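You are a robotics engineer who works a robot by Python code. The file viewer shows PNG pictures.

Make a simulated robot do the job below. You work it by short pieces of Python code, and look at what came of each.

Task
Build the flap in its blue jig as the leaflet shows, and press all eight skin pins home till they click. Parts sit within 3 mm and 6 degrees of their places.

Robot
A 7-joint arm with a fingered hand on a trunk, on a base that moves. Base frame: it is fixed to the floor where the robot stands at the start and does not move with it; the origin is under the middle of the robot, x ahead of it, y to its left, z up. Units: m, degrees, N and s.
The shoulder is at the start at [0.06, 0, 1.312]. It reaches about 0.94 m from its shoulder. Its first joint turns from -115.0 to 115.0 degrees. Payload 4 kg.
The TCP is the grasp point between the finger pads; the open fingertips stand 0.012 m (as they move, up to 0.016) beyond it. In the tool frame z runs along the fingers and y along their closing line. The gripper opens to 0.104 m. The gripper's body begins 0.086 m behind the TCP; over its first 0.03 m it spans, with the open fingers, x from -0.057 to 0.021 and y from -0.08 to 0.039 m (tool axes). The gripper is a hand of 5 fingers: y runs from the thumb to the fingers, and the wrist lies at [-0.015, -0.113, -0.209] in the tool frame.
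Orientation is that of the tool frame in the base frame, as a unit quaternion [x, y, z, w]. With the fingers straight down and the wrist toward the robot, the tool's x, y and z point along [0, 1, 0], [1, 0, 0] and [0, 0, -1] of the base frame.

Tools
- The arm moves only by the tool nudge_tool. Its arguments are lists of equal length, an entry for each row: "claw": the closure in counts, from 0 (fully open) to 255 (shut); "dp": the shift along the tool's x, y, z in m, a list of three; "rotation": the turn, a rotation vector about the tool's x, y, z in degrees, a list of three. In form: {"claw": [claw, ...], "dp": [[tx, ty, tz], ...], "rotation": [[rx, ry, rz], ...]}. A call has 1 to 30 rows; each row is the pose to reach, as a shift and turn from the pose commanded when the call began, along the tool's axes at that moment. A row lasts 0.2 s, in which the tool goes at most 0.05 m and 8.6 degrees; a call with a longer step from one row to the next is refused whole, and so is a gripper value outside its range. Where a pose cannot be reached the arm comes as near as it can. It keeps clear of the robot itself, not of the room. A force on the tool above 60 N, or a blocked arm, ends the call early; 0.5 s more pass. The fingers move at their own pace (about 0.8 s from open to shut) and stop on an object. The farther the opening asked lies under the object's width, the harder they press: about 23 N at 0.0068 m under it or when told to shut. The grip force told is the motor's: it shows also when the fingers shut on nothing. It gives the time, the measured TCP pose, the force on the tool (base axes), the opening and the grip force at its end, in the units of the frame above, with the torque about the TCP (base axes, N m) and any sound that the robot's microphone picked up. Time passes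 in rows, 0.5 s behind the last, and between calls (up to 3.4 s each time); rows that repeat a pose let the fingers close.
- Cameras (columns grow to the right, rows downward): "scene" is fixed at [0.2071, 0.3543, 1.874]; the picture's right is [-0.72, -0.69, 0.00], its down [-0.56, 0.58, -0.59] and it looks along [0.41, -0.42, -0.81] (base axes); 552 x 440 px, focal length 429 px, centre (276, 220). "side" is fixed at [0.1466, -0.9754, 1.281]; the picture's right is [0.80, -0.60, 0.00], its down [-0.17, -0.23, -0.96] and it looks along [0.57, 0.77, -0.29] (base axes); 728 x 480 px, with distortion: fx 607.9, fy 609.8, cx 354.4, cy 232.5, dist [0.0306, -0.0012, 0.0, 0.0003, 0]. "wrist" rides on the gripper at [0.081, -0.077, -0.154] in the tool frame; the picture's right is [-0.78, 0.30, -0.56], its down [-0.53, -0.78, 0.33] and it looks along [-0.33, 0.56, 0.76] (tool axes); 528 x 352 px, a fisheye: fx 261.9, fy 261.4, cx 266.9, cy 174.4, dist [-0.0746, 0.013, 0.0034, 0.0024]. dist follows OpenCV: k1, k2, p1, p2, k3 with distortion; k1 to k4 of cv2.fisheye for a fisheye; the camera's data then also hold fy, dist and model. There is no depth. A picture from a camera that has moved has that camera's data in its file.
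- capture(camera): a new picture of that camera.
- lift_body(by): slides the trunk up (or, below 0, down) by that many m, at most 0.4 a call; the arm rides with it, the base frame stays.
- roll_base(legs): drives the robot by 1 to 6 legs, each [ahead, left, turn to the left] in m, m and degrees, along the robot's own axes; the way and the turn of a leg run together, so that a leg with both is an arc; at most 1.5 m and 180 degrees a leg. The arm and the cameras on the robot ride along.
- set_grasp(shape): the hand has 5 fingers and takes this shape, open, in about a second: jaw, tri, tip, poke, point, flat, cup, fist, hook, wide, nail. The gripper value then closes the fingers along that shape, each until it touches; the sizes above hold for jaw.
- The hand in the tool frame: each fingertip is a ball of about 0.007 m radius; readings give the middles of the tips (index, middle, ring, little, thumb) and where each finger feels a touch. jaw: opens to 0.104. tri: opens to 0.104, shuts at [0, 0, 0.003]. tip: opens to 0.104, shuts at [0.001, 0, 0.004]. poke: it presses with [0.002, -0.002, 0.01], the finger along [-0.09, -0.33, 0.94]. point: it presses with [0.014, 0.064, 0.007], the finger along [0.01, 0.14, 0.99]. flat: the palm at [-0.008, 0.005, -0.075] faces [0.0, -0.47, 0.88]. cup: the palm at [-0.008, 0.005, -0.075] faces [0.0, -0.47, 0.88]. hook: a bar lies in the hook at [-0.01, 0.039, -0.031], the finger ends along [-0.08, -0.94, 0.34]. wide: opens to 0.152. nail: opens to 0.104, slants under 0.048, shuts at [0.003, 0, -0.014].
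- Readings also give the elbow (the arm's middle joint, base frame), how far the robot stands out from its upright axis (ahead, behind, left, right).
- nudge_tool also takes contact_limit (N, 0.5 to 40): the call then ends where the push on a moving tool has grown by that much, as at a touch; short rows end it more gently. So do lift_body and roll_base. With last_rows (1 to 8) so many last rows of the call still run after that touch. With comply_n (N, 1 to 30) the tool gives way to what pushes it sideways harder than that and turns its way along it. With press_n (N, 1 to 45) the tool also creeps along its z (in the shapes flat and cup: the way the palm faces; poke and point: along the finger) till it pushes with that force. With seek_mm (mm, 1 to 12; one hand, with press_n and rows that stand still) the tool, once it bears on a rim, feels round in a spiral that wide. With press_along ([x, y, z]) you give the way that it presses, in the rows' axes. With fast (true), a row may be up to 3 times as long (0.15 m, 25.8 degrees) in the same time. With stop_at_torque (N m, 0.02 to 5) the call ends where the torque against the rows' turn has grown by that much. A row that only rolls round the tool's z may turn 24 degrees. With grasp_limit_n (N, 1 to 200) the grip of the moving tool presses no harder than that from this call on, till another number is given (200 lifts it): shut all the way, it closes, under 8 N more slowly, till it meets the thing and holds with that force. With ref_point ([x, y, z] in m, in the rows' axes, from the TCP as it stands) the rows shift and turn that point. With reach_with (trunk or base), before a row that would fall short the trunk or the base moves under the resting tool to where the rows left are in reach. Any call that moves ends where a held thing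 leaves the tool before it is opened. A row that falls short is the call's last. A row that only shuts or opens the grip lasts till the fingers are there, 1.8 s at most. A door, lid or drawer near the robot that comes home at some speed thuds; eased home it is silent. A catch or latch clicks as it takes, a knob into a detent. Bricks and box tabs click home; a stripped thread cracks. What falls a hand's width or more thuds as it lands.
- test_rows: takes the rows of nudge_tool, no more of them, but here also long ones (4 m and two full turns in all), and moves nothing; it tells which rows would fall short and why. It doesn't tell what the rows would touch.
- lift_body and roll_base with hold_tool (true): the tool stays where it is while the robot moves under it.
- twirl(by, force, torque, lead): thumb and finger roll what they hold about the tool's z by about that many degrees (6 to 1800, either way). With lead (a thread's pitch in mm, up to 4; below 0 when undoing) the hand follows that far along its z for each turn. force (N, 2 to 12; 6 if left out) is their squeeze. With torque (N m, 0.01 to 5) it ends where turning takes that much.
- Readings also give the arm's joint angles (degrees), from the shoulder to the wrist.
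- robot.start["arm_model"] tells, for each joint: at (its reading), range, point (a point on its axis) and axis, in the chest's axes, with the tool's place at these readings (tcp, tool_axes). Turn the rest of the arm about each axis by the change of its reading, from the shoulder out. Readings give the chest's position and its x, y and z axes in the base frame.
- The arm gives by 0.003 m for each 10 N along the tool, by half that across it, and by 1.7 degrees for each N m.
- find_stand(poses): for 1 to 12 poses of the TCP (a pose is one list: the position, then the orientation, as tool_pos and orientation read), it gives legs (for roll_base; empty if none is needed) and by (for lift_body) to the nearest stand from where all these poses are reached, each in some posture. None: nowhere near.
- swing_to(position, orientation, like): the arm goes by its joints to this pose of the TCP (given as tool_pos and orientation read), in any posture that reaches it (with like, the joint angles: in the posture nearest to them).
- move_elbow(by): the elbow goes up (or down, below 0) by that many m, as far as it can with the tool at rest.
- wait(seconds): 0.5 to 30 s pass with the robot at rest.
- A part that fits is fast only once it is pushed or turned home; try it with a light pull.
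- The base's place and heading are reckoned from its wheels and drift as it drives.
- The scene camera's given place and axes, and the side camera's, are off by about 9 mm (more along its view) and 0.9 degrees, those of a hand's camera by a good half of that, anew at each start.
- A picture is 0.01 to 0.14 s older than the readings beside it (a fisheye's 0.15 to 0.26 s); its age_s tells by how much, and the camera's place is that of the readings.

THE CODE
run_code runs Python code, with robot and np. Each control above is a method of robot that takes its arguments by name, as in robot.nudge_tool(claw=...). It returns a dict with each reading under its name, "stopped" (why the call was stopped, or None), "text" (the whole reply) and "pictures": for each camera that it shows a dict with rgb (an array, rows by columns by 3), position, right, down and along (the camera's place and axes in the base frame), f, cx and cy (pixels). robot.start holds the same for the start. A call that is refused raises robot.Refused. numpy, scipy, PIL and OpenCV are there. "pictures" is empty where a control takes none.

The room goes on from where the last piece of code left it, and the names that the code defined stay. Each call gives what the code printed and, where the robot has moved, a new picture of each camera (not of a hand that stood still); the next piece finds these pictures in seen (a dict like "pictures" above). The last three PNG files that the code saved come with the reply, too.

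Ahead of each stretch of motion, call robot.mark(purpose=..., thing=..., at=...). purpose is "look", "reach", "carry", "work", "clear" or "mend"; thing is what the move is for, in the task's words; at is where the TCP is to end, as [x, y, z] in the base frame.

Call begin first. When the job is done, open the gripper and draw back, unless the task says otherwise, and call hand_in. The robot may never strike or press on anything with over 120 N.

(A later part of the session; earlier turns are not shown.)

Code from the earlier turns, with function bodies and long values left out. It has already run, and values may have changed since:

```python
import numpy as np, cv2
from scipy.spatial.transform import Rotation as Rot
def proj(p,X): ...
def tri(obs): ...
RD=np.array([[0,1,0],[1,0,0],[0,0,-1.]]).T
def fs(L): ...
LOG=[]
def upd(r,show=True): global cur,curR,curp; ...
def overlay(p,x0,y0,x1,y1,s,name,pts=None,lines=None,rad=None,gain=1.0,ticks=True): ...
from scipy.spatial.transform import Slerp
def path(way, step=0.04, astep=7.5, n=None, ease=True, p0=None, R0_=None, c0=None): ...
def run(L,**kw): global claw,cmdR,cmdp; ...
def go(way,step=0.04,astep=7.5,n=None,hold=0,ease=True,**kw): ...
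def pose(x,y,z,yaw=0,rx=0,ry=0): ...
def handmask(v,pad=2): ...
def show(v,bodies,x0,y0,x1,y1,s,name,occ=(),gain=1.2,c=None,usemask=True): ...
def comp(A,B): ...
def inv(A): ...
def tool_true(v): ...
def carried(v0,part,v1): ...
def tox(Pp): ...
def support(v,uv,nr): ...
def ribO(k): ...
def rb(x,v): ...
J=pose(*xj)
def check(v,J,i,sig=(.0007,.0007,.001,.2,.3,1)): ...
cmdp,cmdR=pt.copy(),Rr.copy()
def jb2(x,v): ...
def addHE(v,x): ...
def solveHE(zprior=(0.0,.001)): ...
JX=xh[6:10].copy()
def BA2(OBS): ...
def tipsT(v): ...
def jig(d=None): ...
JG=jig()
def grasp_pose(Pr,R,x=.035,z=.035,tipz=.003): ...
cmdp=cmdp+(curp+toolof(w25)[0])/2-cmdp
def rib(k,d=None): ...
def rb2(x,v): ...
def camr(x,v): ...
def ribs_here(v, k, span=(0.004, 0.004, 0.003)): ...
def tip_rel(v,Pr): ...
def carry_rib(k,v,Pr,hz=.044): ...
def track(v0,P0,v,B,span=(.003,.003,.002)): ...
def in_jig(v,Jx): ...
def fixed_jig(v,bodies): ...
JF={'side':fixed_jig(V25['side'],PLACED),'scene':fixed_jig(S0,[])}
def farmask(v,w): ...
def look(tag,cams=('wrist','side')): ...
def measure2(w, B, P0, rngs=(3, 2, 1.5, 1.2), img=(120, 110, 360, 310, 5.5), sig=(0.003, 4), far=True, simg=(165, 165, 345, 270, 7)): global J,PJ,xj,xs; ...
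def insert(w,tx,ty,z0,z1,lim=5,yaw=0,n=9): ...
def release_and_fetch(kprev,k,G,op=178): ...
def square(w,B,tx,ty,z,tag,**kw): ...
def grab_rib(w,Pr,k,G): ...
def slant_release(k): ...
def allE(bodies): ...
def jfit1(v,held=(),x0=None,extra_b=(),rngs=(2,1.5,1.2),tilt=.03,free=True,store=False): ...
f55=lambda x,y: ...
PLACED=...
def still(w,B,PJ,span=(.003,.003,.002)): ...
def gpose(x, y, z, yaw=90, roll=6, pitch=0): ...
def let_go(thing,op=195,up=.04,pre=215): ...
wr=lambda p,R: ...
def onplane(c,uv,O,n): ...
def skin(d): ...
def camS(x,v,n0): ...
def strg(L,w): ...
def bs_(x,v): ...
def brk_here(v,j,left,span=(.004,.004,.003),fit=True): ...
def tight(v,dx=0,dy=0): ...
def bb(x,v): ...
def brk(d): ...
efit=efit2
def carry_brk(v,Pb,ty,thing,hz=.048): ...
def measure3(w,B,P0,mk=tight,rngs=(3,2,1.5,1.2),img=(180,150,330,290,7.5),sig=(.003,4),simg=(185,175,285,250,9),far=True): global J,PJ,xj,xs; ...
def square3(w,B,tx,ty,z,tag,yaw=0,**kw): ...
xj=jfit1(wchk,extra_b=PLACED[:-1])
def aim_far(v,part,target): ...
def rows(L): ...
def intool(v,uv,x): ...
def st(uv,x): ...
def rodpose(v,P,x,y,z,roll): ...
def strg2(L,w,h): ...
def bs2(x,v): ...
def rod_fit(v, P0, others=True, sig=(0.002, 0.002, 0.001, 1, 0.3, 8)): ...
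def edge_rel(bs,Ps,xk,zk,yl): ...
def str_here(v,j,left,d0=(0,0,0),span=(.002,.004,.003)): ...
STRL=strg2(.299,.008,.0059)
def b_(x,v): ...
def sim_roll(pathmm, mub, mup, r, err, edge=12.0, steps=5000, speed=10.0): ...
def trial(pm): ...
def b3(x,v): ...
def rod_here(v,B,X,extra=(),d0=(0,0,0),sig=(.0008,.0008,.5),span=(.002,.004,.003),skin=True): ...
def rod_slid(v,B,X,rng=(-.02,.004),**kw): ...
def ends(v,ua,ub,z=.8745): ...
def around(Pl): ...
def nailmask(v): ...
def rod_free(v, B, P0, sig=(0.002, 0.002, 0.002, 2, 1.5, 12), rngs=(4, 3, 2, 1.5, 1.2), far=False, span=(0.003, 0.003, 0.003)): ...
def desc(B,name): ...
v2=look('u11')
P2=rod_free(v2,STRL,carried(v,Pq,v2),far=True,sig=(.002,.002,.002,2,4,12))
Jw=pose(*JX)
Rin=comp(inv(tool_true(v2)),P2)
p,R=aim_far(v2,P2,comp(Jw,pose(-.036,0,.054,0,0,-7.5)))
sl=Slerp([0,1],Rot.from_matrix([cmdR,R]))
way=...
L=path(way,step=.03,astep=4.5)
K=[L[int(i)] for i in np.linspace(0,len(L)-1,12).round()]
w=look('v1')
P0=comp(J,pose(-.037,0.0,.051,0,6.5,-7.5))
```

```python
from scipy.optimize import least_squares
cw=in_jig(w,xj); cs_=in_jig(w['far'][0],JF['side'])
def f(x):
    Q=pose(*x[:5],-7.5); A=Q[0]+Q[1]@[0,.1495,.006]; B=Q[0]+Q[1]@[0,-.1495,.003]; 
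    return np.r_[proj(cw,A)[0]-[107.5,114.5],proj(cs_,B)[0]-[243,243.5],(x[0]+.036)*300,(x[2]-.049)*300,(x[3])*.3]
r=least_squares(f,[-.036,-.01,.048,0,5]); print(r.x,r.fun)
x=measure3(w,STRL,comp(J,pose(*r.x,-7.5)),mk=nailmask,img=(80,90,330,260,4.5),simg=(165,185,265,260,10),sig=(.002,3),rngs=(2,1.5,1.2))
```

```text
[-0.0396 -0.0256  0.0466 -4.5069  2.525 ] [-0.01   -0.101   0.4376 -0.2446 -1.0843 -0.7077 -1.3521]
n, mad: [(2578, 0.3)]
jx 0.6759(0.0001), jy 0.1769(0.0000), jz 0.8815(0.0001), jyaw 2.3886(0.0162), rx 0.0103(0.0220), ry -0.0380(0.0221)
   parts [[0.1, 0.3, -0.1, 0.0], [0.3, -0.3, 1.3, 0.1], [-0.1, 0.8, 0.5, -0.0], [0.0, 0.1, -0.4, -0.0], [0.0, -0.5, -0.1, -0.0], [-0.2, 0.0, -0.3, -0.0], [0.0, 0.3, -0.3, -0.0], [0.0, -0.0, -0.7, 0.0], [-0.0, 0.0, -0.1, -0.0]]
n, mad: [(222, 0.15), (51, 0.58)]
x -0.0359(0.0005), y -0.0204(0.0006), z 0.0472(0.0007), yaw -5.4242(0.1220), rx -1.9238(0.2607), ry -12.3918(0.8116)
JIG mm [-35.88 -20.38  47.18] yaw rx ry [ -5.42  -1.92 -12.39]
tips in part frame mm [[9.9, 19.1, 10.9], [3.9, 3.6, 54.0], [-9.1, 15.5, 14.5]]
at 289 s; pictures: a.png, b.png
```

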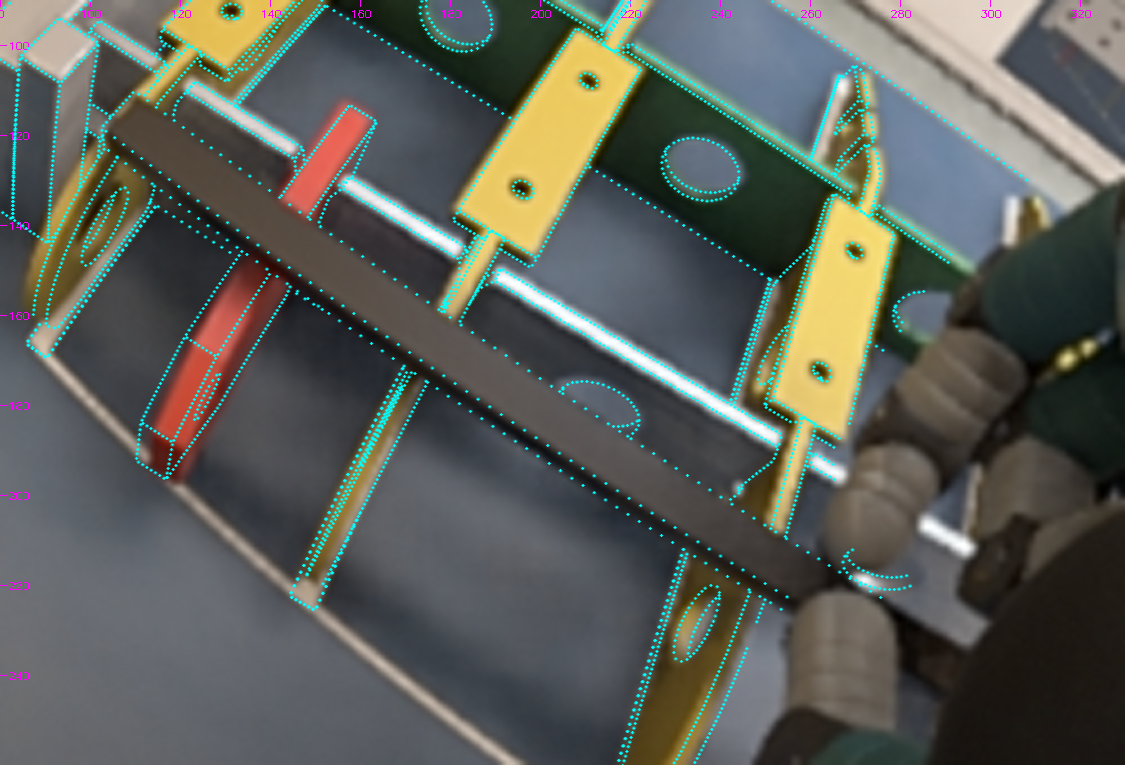

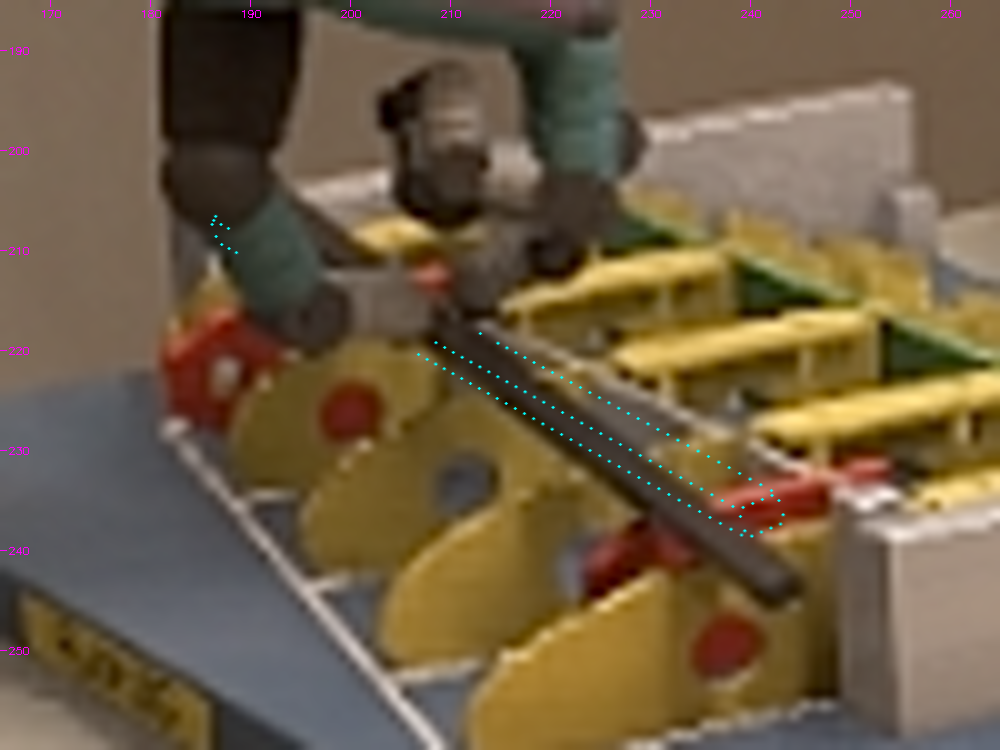

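```python
w=look('v1b',cams=('wrist','side','scene'))
overlay(w['far'][0],165,185,265,260,10,'a.png',gain=1.4); overlay(w['far'][1],130,240,260,365,8,'b.png',gain=1.5); overlay(w,200,150,400,330,5,'c.png',gain=1.8)
```

```text
at 289 s; pictures: a.png, b.png, c.png
```

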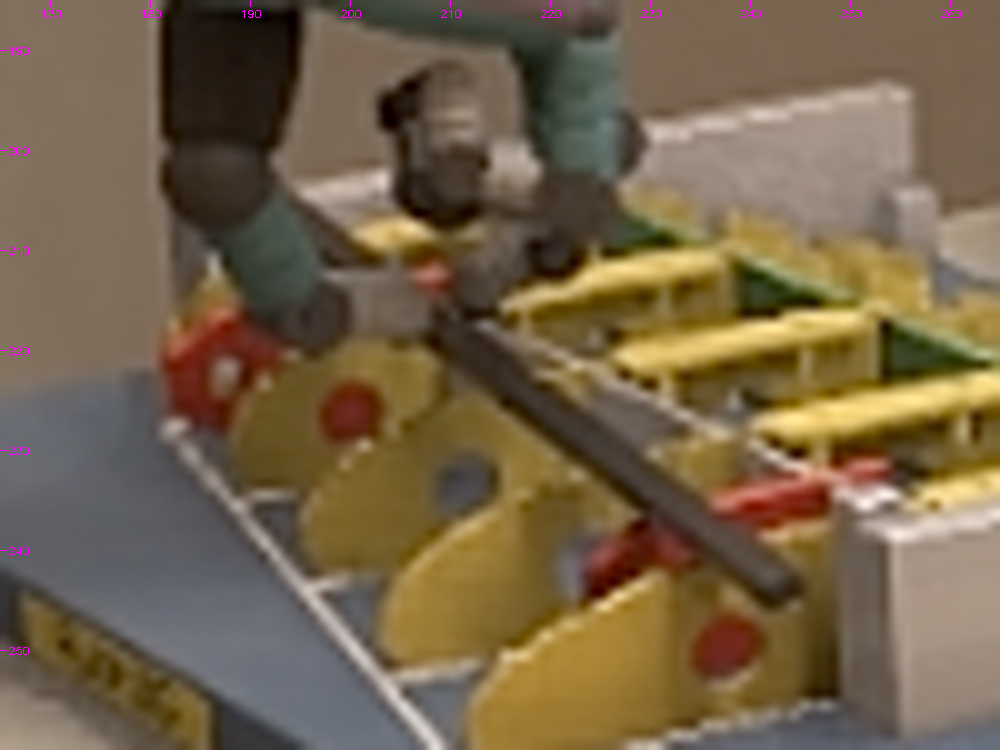

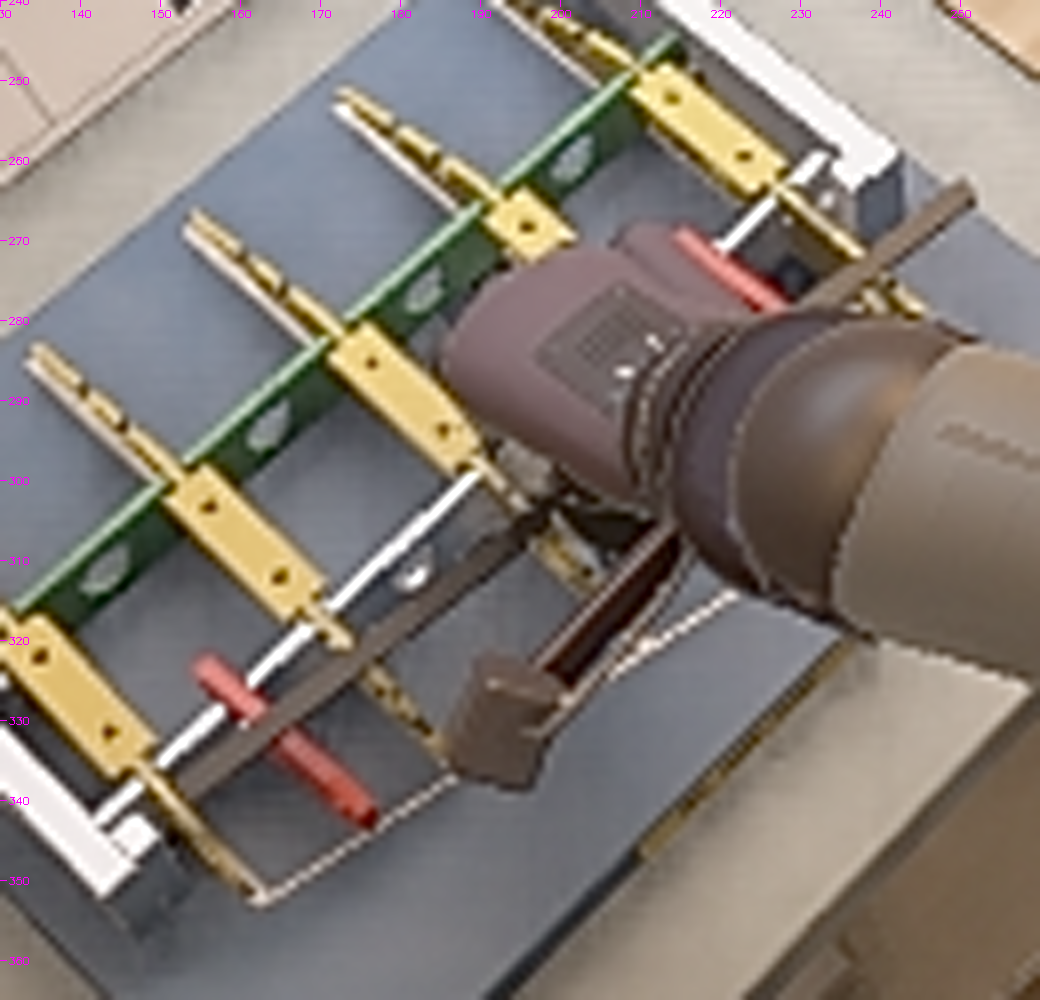

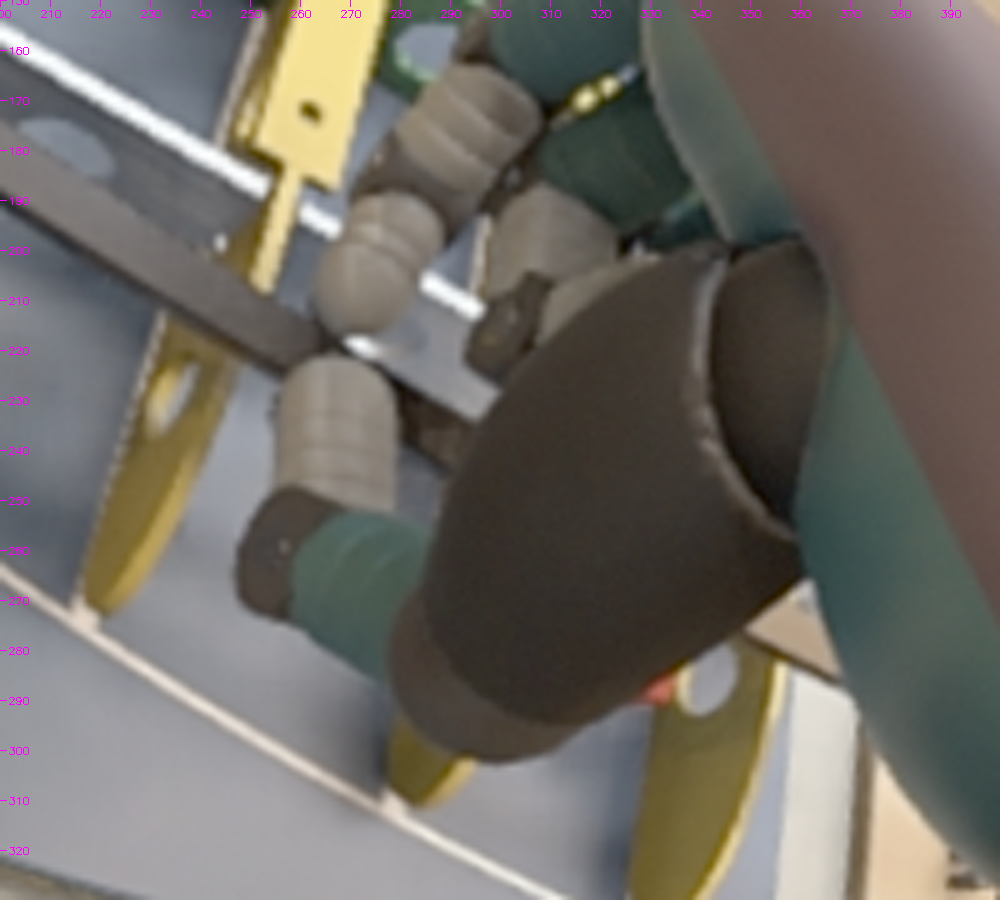

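```python
cw=in_jig(w,xj); cs_=in_jig(w['far'][0],JF['side']); cc=in_jig(w['far'][1],JF['scene'])
A,e1=tri([(cw,[107,117]),(cc,[152.3,338.7])]); B_,e2=tri([(cs_,[243,243.3]),(cc,[251,264.2])]); print(A,e1,B_,e2,np.linalg.norm(A-B_))
d=(A-B_)/np.linalg.norm(A-B_); x0=np.r_[(A+B_)/2-[0,0,.003],np.degrees(np.arctan2(-d[0],d[1])),np.degrees(np.arcsin(d[2])),-10]; print(x0)
x=measure3(w,STRL,comp(J,pose(*x0)),mk=nailmask,img=(80,90,330,260,4.5),simg=(165,185,265,260,10),sig=(.0005,1),rngs=(1.5,1.2))
```

```text
[-0.0143  0.1295  0.0393] [array([ 2.8, -2.2]), array([0.4, 1.1])] [-0.0476 -0.1668  0.0404] [array([-0., -0.]), array([ 0., -0.])] 0.29815624641107286
[ -0.0309  -0.0187   0.0368  -6.4212  -0.2127 -10.    ]
n, mad: [(2578, 0.3)]
jx 0.6759(0.0001), jy 0.1769(0.0000), jz 0.8815(0.0001), jyaw 2.3931(0.0161), rx 0.0092(0.0220), ry -0.0370(0.0221)
   parts [[0.1, 0.3, -0.1, 0.0], [0.3, -0.3, 1.3, 0.1], [-0.2, 0.8, 0.5, -0.0], [0.0, 0.1, -0.3, -0.0], [0.0, -0.5, 0.2, -0.0], [-0.1, 0.0, -0.3, -0.0], [0.0, 0.3, -0.3, -0.0], [0.0, -0.0, -0.7, 0.0], [-0.0, 0.0, -0.0, -0.0]]
n, mad: [(153, 0.4), (62, 0.49), (124, 0.25)]
x -0.0284(0.0002), y -0.0165(0.0003), z 0.0350(0.0003), yaw -6.3549(0.1254), rx -0.7075(0.2506), ry -9.9242(0.8396)
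JIG mm [-28.4  -16.52  35.03] yaw rx ry [-6.35 -0.71 -9.92]
tips in part frame mm [[4.3, 14.6, 24.0], [-3.3, -0.2, 67.2], [-14.8, 10.7, 26.9]]
at 289 s; pictures: a.png, b.png
```

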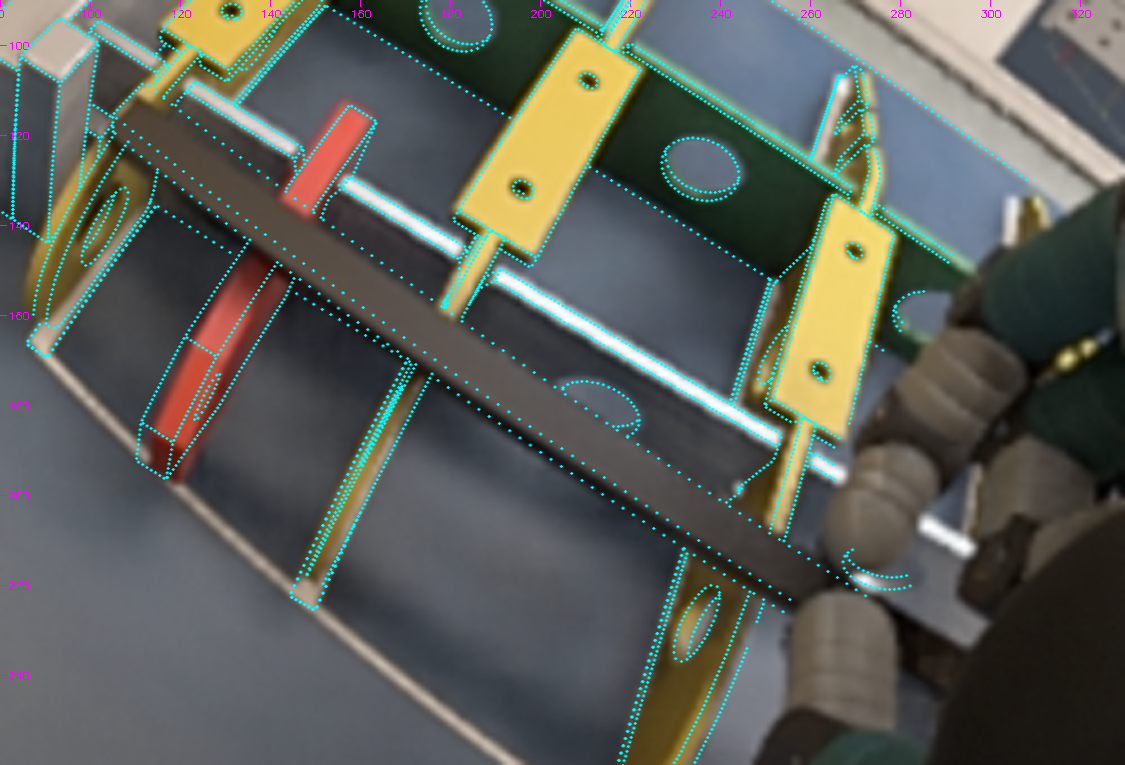

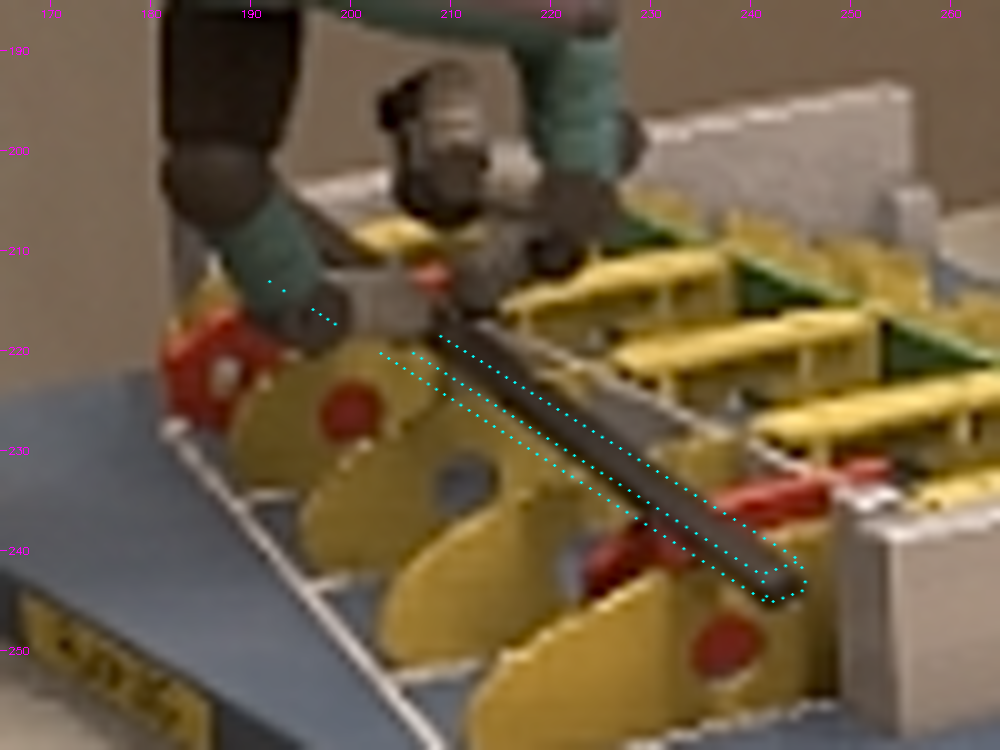

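```python
T=comp(inv(J),tool_true(w)); Cn=T[0]+T[1]@[-.0009,-.003,-.0072+.002]; print(Cn)
d=(Cn-B_)/np.linalg.norm(Cn-B_); A=B_+d*.299; print(A,proj(cw,A),proj(cc,A),proj(cs_,A))
x0=np.r_[(A+B_)/2-[0,0,.003],np.degrees(np.arctan2(-d[0],d[1])),np.degrees(np.arcsin(d[2])),-10]; print(x0)
def fit_far(w,B,x0,mk,sig=(.002,2,12),rngs=(2,1.5,1.2),cams=None):
    w['mask']=mk(w); vs=[w]+w['far']; cams=[in_jig(w,xj)]+[in_jig(f,JF[f['cam']]) for f in vs[1:]]
    cam=lambda x,v:cams[[i for i,a in enumerate(vs) if a is v][0]]; occ=[(JG,pose(0,0,0))]+PLACED
    x=efit(vs,lambda x,v:[(B,pose(*x))],x0,[sig[0]]*3+[sig[1]]*2+[sig[2]],cam=cam,occ=lambda x:occ,rngs=rngs,names='x y z yaw rx ry')
    return x,cams,occ
x,cams,occ=fit_far(w,STRL,x0,nailmask,rngs=(3,2,1.5,1.2)); PJ=pose(*x); xs=tox(comp(J,PJ)); tip_rel(w,pose(*xs))
show(w,[(STRL,PJ)],80,90,330,260,4.5,'a.png',c=cams[0]); show(w['far'][0],[(STRL,PJ)],165,185,265,260,10,'b.png',c=cams[1],gain=1.3); show(w['far'][1],[(STRL,PJ)],130,240,260,365,7,'c.png',c=cams[2],gain=1.3)
```

```text
[-0.0358 -0.0061  0.0499]
[-0.0256  0.1309  0.0579] [[102.13   106.3524]] [[153.477  340.5708]] [[185.2514 201.9681]]
[ -0.0366  -0.018    0.0462  -4.2196   3.3643 -10.    ]
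n, mad: [(229, 0.17), (62, 0.55), (116, 0.5)]
x -0.0318(0.0004), y -0.0146(0.0005), z 0.0416(0.0006), yaw -4.1306(0.1735), rx 1.2365(0.3838), ry -12.1160(0.8408)
tips in part frame mm [[7.9, 13.5, 16.1], [1.4, 0.8, 60.1], [-11.2, 10.5, 19.9]]
at 289 s; pictures: a.png, b.png, c.png
```

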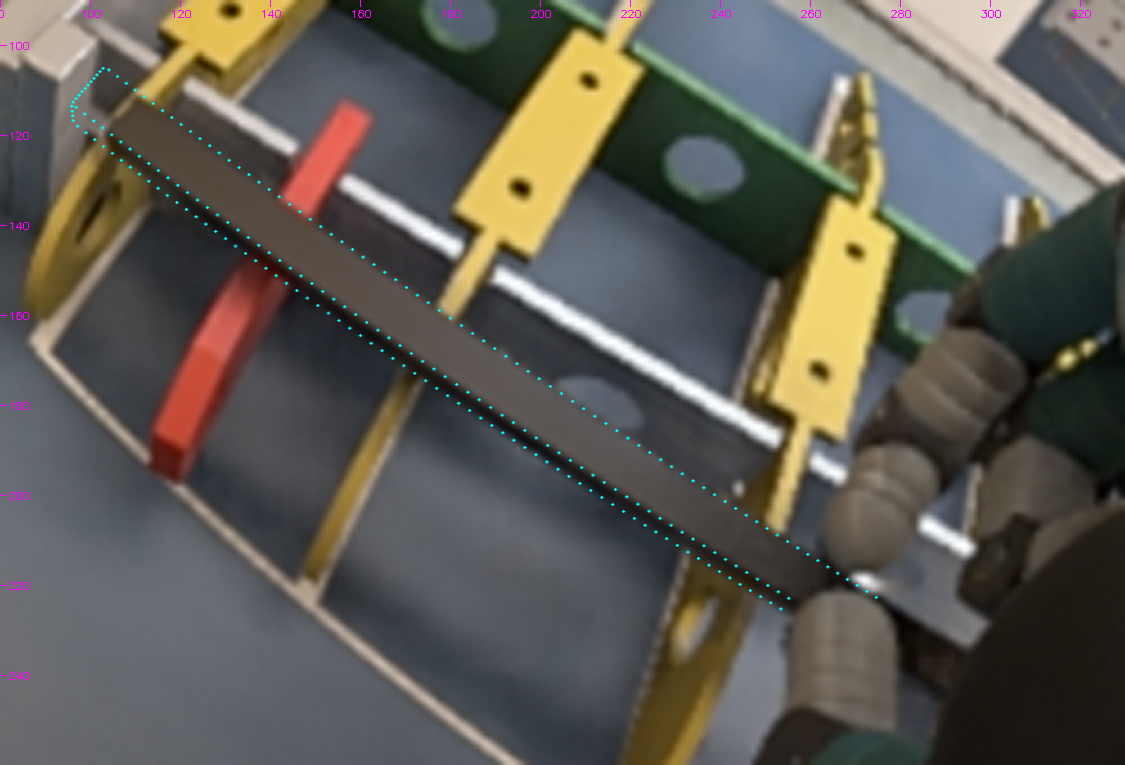

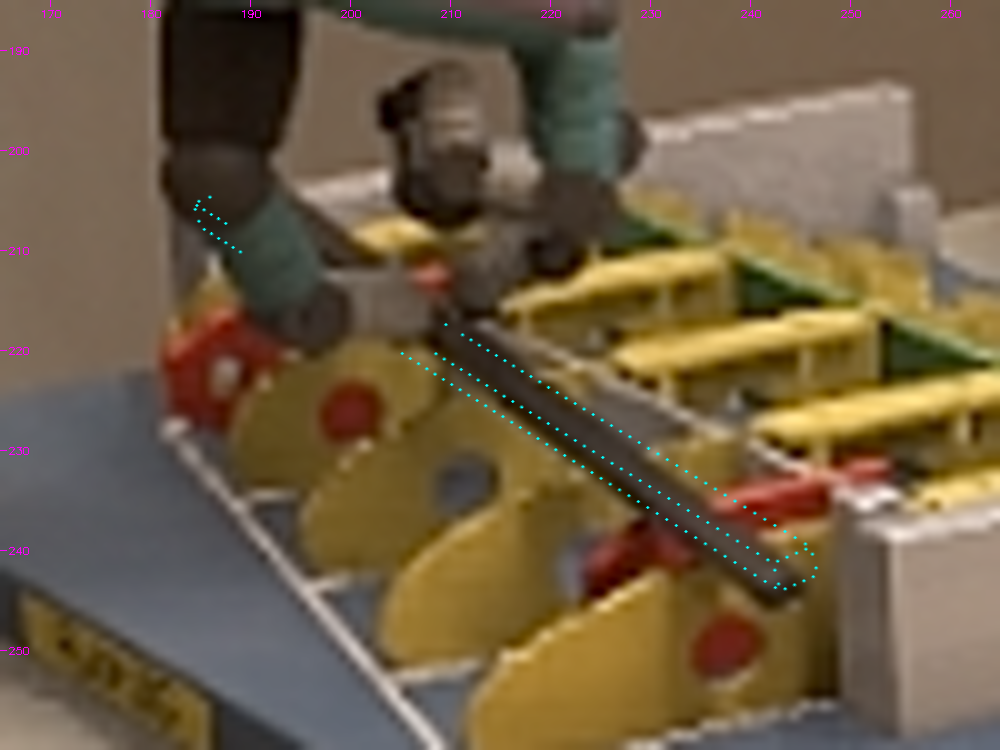

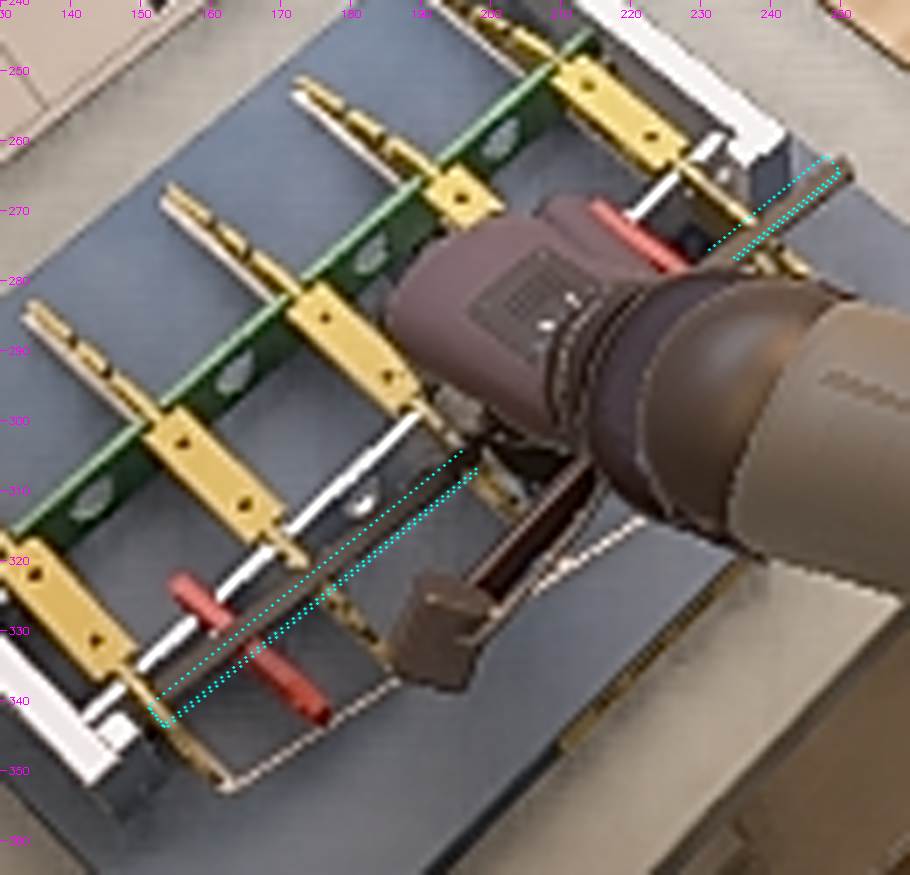

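```python
robot.mark(purpose='carry',thing='black stringer',at=[float(a) for a in curp-[0,0,.014]])
r=go([(cmdp-[0,0,.0145],None)],n=7,ease=False,hold=2,contact_limit=3)
w2=look('v2',cams=('wrist','side','scene'))
overlay(w2['far'][0],165,185,265,260,10,'a.png',gain=1.4); overlay(w2,80,90,330,290,4.5,'b.png',gain=1.4)
```

```text
t 291.4 pos [0.645  0.1686 0.9128] pos-cmd mm [0. 0. 0.] rot-cmd [-0.08  0.01 -0.1 ] F [0.0, 0.2, -0.2] T [-0.02, -0.02, -0.02] open 0.0036 grip 4.7 q [-96.0, 53.6, -53.5, 116.4, 43.5, 1.3, 23.3] stopped stopped in row 9: the force on the tool changed by as much as was asked; the commanded pose now lies on the row's line, as far along as the tool got
   > mean force: [0.18, -0.25, 2.84]
   > touch: [[-0.0001, 0.0025, -0.0076], -, -, -, [-0.0009, -0.0068, -0.0076]]
   > joints allow a turn about the tool's z of: [10.0, -70.0]
   > stopped in row 9: the force on the tool changed by as much as was asked; the commanded pose now lies on the row's line, as far along as the tool got
at 291 s; pictures: scene, wrist, side, a.png, b.png
```

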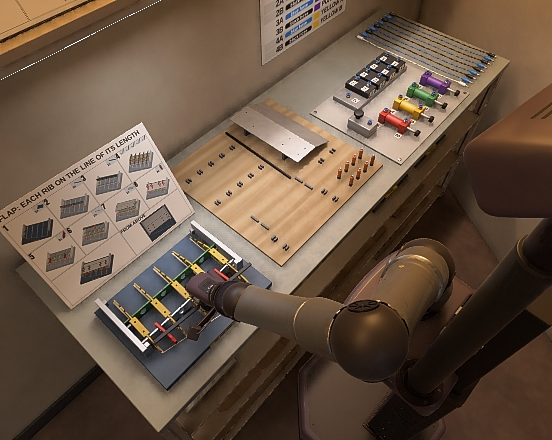

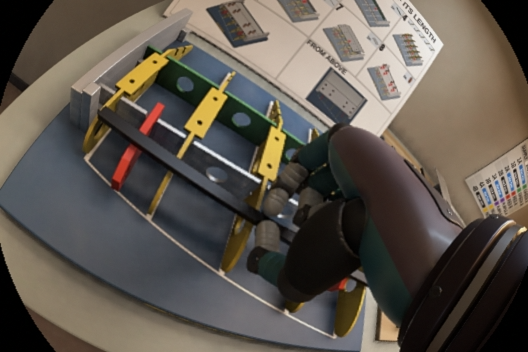

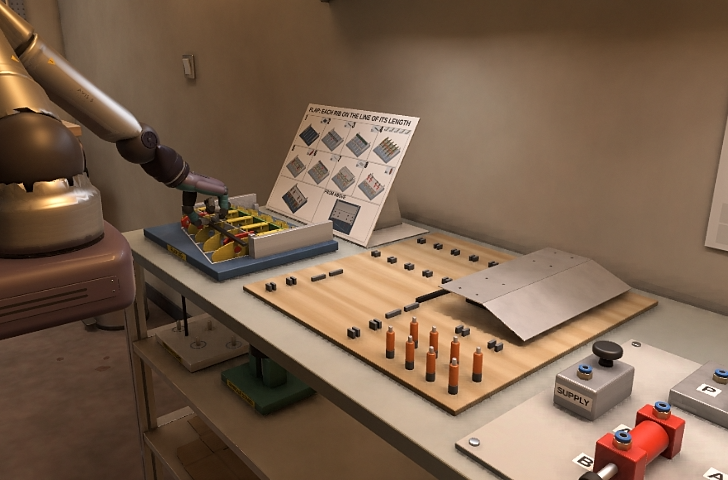

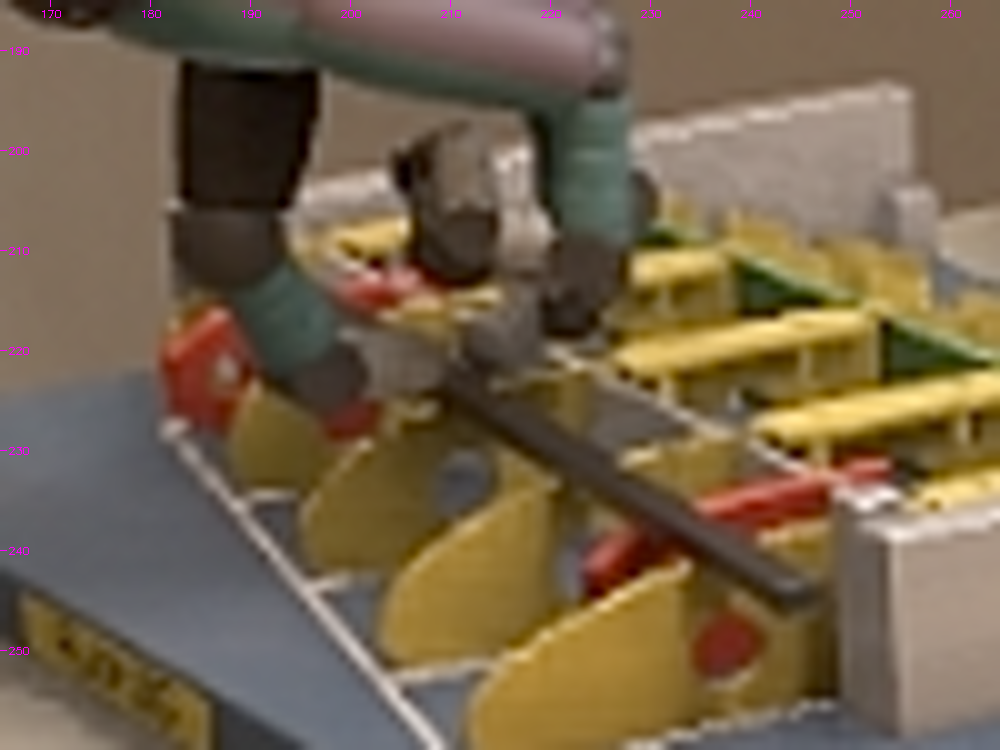

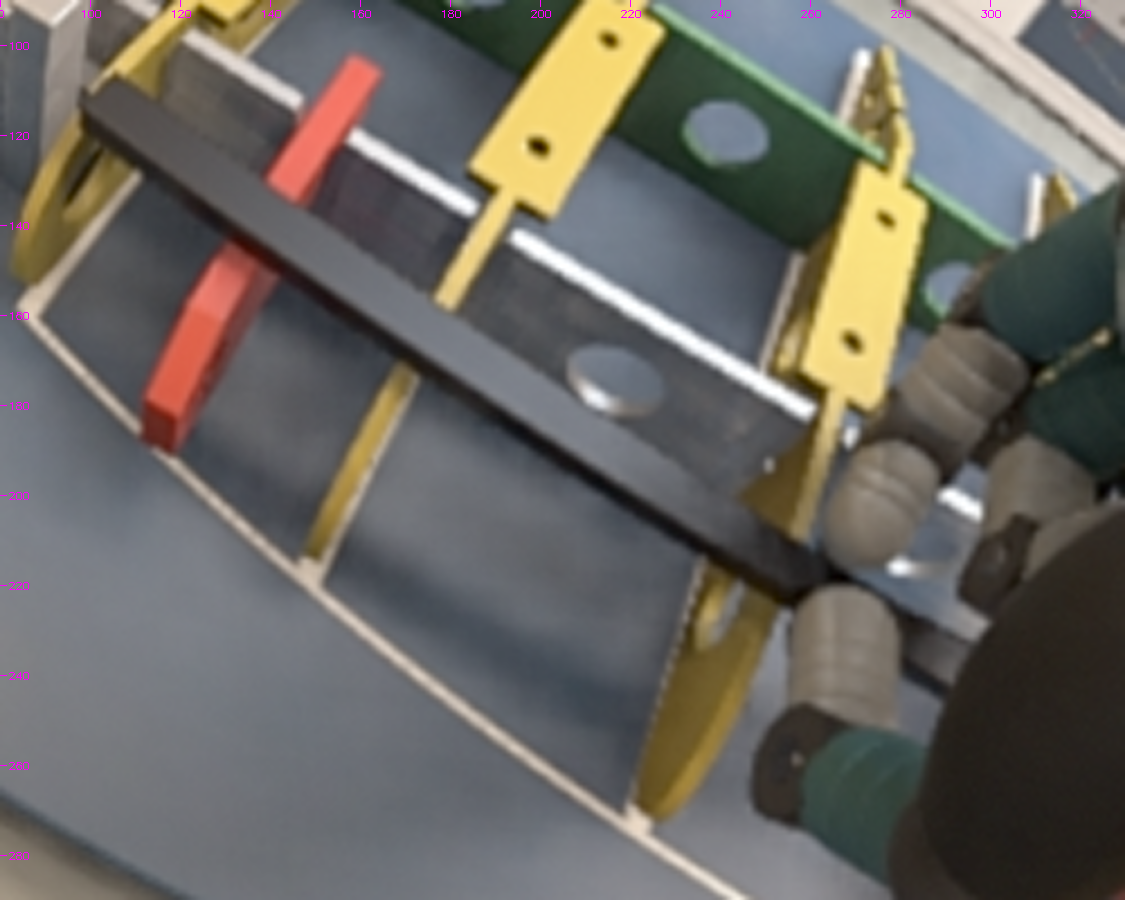

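```python
w2['mask']=nailmask(w2); xj=jfit1(w2,[(STRL,comp(J,pose(-.036,-.022,.0345,-4.2)))],extra_b=PLACED); J=pose(*xj)
x,cams,occ=fit_far(w2,STRL,np.r_[-.036,-.022,.0343,-4.2,0,-5],nailmask,sig=(.002,1,8),rngs=(4,3,2,1.5,1.2)); PJ=pose(*x); tip_rel(w2,comp(J,PJ))
show(w2,[(STRL,PJ)],80,90,330,260,3.5,'a.png',c=cams[0]); show(w2['far'][0],[(STRL,PJ)],165,185,265,260,7,'b.png',c=cams[1],gain=1.3)
seen_=set()
for l in LOG:
    if l.get('shape')=='tri':
        k=round(l['opening']*500)
        if k not in seen_: seen_.add(k); print(l['opening'],l['grip_force'],np.round(np.array(l['fingertips'])*1e3,1).tolist())
print(robot.start['arm_model'])
```

```text
n, mad: [(2529, 0.32)]
jx 0.6752(0.0001), jy 0.1769(0.0000), jz 0.8813(0.0001), jyaw 2.2890(0.0160), rx 0.0219(0.0221), ry -0.1004(0.0216)
   parts [[0.0, 0.5, -0.1, 0.0], [0.4, -0.4, 1.5, 0.1], [-0.2, 1.0, 0.0, -0.0], [0.0, 0.1, -0.5, -0.0], [-0.0, -0.5, -0.0, -0.0], [-0.1, 0.1, -0.7, -0.0], [0.0, 0.4, -0.3, -0.0], [-0.0, -0.1, -0.3, 0.0], [-0.1, -0.0, 0.0, -0.0]]
n, mad: [(158, 0.1), (55, 0.69), (113, 0.69)]
x -0.0331(0.0005), y -0.0190(0.0006), z 0.0341(0.0007), yaw -4.4745(0.0445), rx -0.4968(0.3203), ry -32.3942(0.7801)
tips in part frame mm [[13.4, 16.2, 5.9], [21.4, 2.3, 49.6], [-4.6, 14.4, 15.5]]
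0.0971 0.0 [[9.1, 58.0, 2.3], [-8.4, 58.7, 4.7], [-25.5, -8.0, -52.8], [-35.8, -9.6, -56.1], [-0.1, -59.3, 1.9]]
0.0238 0.1 [[9.1, 18.7, 3.3], [-9.6, 18.7, 4.0], [-25.5, -7.2, -54.6], [-37.1, -8.3, -61.8], [1.0, -20.5, 3.2]]
0.0018 9.9 [[7.5, 5.5, 4.4], [-8.5, 6.0, 3.8], [-25.1, -6.6, -61.7], [-35.6, -8.9, -68.0], [0.1, -7.9, 2.0]]
0.0005 9.9 [[8.4, 5.5, 3.6], [-7.7, 5.5, 3.9], [-25.0, -3.5, -65.0], [-36.8, -5.9, -70.5], [0.1, -7.9, 2.0]]
0.035 0.1 [[8.3, 23.9, 4.3], [-9.5, 24.9, 4.5], [-24.9, -6.9, -55.1], [-35.8, -7.4, -62.2], [0.3, -24.5, 3.3]]
0.0311 0.0 [[9.4, 22.0, 4.1], [-8.8, 22.6, 4.1], [-24.9, -6.9, -55.1], [-35.6, -7.7, -61.9], [-0.4, -23.3, 3.1]]
0.0283 0.1 [[8.3, 20.6, 3.3], [-8.7, 20.8, 4.5], [-25.2, -6.5, -56.2], [-36.6, -7.7, -60.8], [0.1, -21.8, 3.6]]
0.0133 10.1 [[7.7, 12.0, 4.3], [-8.7, 13.3, 4.4], [-25.3, -7.8, -62.7], [-35.5, -6.8, -66.8], [-0.3, -14.2, 3.1]]
0.0046 10.6 [[8.2, 6.8, 3.4], [-8.6, 6.2, 3.4], [-24.7, -4.3, -64.9], [-37.1, -5.4, -70.0], [-1.4, -6.2, 2.3]]
0.0303 0.1 [[8.6, 22.2, 4.0], [-8.8, 23.0, 3.9], [-25.0, -7.4, -56.2], [-36.8, -8.8, -62.6], [-0.2, -24.4, 3.2]]
0.0074 10.0 [[7.8, 5.8, 2.8], [-9.5, 8.1, 2.3], [-25.2, -6.9, -58.7], [-36.4, -7.8, -64.6], [0.3, -7.6, 1.3]]
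0.0057 9.8 [[7.7, 5.0, 3.7], [-8.7, 7.0, 2.0], [-25.5, -3.9, -65.4], [-37.3, -5.7, -70.7], [-1.8, -9.4, 2.5]]
0.0256 0.1 [[8.2, 17.8, 3.2], [-9.1, 18.5, 4.8], [-25.3, -6.9, -54.9], [-37.2, -7.7, -61.8], [0.3, -20.5, 3.2]]
0.0098 0.1 [[8.1, 5.3, 3.0], [-9.1, 12.7, 2.9], [-25.4, -6.7, -56.0], [-36.4, -7.8, -62.0], [-0.2, -11.6, 1.7]]
0.0229 0.1 [[9.4, 19.1, 4.1], [-7.6, 18.8, 3.6], [-24.5, -7.0, -55.9], [-37.6, -8.3, -62.0], [-0.1, -20.4, 2.2]]
0.0154 0.1 [[7.9, 14.9, 4.1], [-9.0, 14.5, 3.8], [-25.2, -7.2, -55.0], [-35.9, -7.7, -62.2], [-0.2, -16.8, 2.2]]
0.1015 0.1 [[9.4, 58.9, 2.5], [-8.9, 58.7, 3.8], [-25.2, -7.2, -55.0], [-35.9, -7.7, -62.2], [0.0, -59.5, 2.1]]
0.0124 0.1 [[8.7, 13.1, 4.0], [-8.8, 12.3, 4.4], [-24.8, -8.2, -55.3], [-35.9, -7.7, -62.2], [-0.2, -14.1, 3.0]]
{'at': [102.45, 27.65, 30.65, 111.51, 35.63, 40.11, -102.73], 'range': [[-112.0, 112.0], [-18.0, 155.0], [-147.0, 147.0], [2.0, 152.0], [-164.0, 164.0], [-115.0, 115.0], [-172.0, 172.0]], 'point': [[0.0598, 0.0008, -0.0999], [0.0598, 0.0009, 0.0001], [0.0493, -0.0467, 0.0932], [0.0247, -0.1576, 0.3102], [0.0636, -0.228, 0.2323], [0.1462, -0.3777, 0.0667], [0.1883, -0.3777, 0.0108]], 'axis': [[0.0002, -0.0007, -1.0], [0.9765, -0.2156, 0.0003], [-0.1002, -0.4526, 0.886], [0.9374, 0.2556, 0.2366], [0.3471, -0.6289, -0.6957], [0.7789, -0.2199, 0.5874], [0.602, -0.0005, -0.7985]], 'slides': [False, False, False, False, False, False, False], 'tcp': [0.2597, -0.3628, -0.1425], 'tool_axes': [[-0.0001, 1.0, -0.0007], [1.0, 0.0001, 0.0002], [0.0002, -0.0007, -1.0]]}
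at 291 s; pictures: a.png, b.png
```

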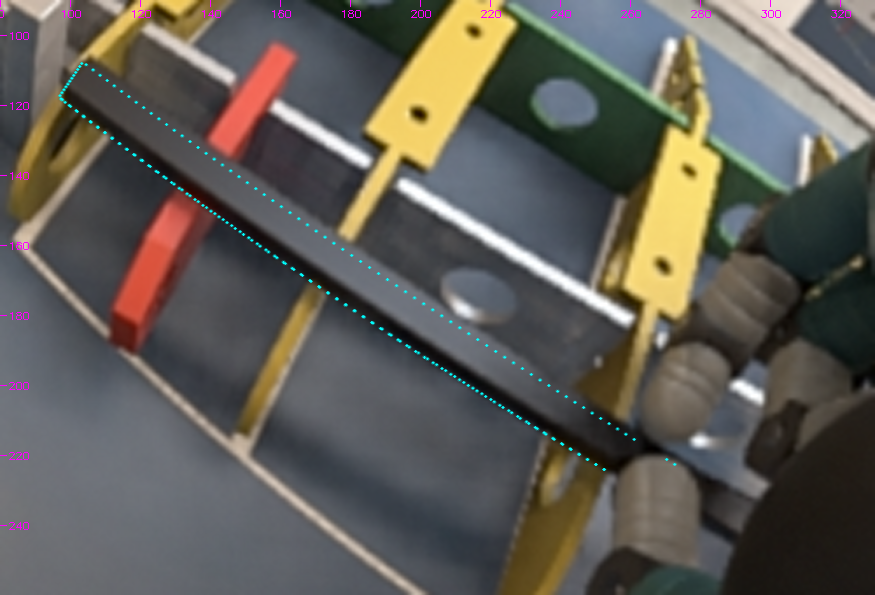

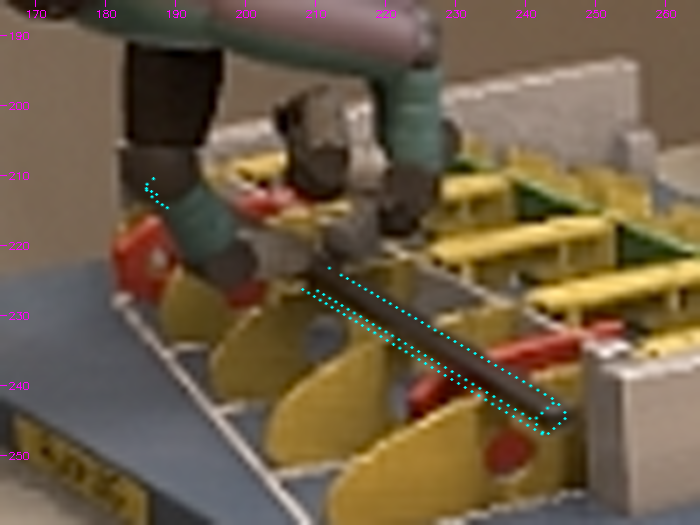

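```python
robot.mark(purpose='clear',thing='black stringer',at=[float(a) for a in cmdp+[-.01,0,.05]])
p0=cmdp.copy()
L=[(p0,cmdR,228),(p0,cmdR,208),(p0+[0,0,.002],cmdR,200)]+path([(p0+[0,0,.02],None,195),(p0+[-.012,-.012,.055],None,150)],p0=p0+[0,0,.002],c0=200,step=.016,ease=False)
run(L+[L[-1]]*2)
w=look('v3',cams=('wrist','side','scene'))
xj=jfit1(w,[(STRL,comp(J,pose(-.036,-.022,.0345,-4.4)))],extra_b=PLACED); J=pose(*xj)
x,cams,occ=fit_far(w,STRL,np.r_[-.036,-.022,.0343,-4.4,0,0],handmask,sig=(.002,1,2),rngs=(4,3,2,1.5,1.2)); PJ=pose(*x)
show(w,[(STRL,PJ)],80,110,360,300,4,'a.png',c=cams[0]); show(w['far'][0],[(STRL,PJ)],165,185,265,260,9,'b.png',c=cams[1],gain=1.3)
```

```text
t 293.9 pos [0.6305 0.1559 0.9679] pos-cmd mm [-2.5 -0.7  0.1] rot-cmd [-0.08 -0.15 -0.02] F [-0.1, -1.0, 0.9] T [-0.03, 0.0, -0.01] open 0.042 grip 0.2 q [-104.9, 48.3, -64.8, 120.0, 40.6, 8.1, 22.6] stopped None
   > mean force: [-0.35, -0.11, 0.3]
   > joints allow a turn about the tool's z of: [0.0, -60.0]
n, mad: [(2545, 0.33)]
jx 0.6719(0.0001), jy 0.1752(0.0000), jz 0.8819(0.0001), jyaw 2.3152(0.0170), rx 0.0444(0.0240), ry -0.0250(0.0235)
   parts [[-0.1, 0.2, 0.6, 0.0], [0.5, -0.2, 1.2, 0.1], [0.0, 0.3, 0.0, 0.0], [-0.1, 0.1, -0.2, -0.0], [0.2, -0.4, -0.1, -0.0], [-0.0, 0.1, -0.4, -0.0], [0.1, 0.4, 0.2, -0.0], [0.1, -0.1, -0.5, 0.0], [0.0, 0.0, 0.0, 0.0]]
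n, mad: [(288, 0.1), (112, 0.12), (83, 0.24)]
x -0.0332(0.0002), y -0.0200(0.0003), z 0.0348(0.0003), yaw -4.3996(0.0864), rx 0.0077(0.1541), ry -2.4028(0.7568)
at 294 s; pictures: scene, wrist, side, a.png, b.png
```

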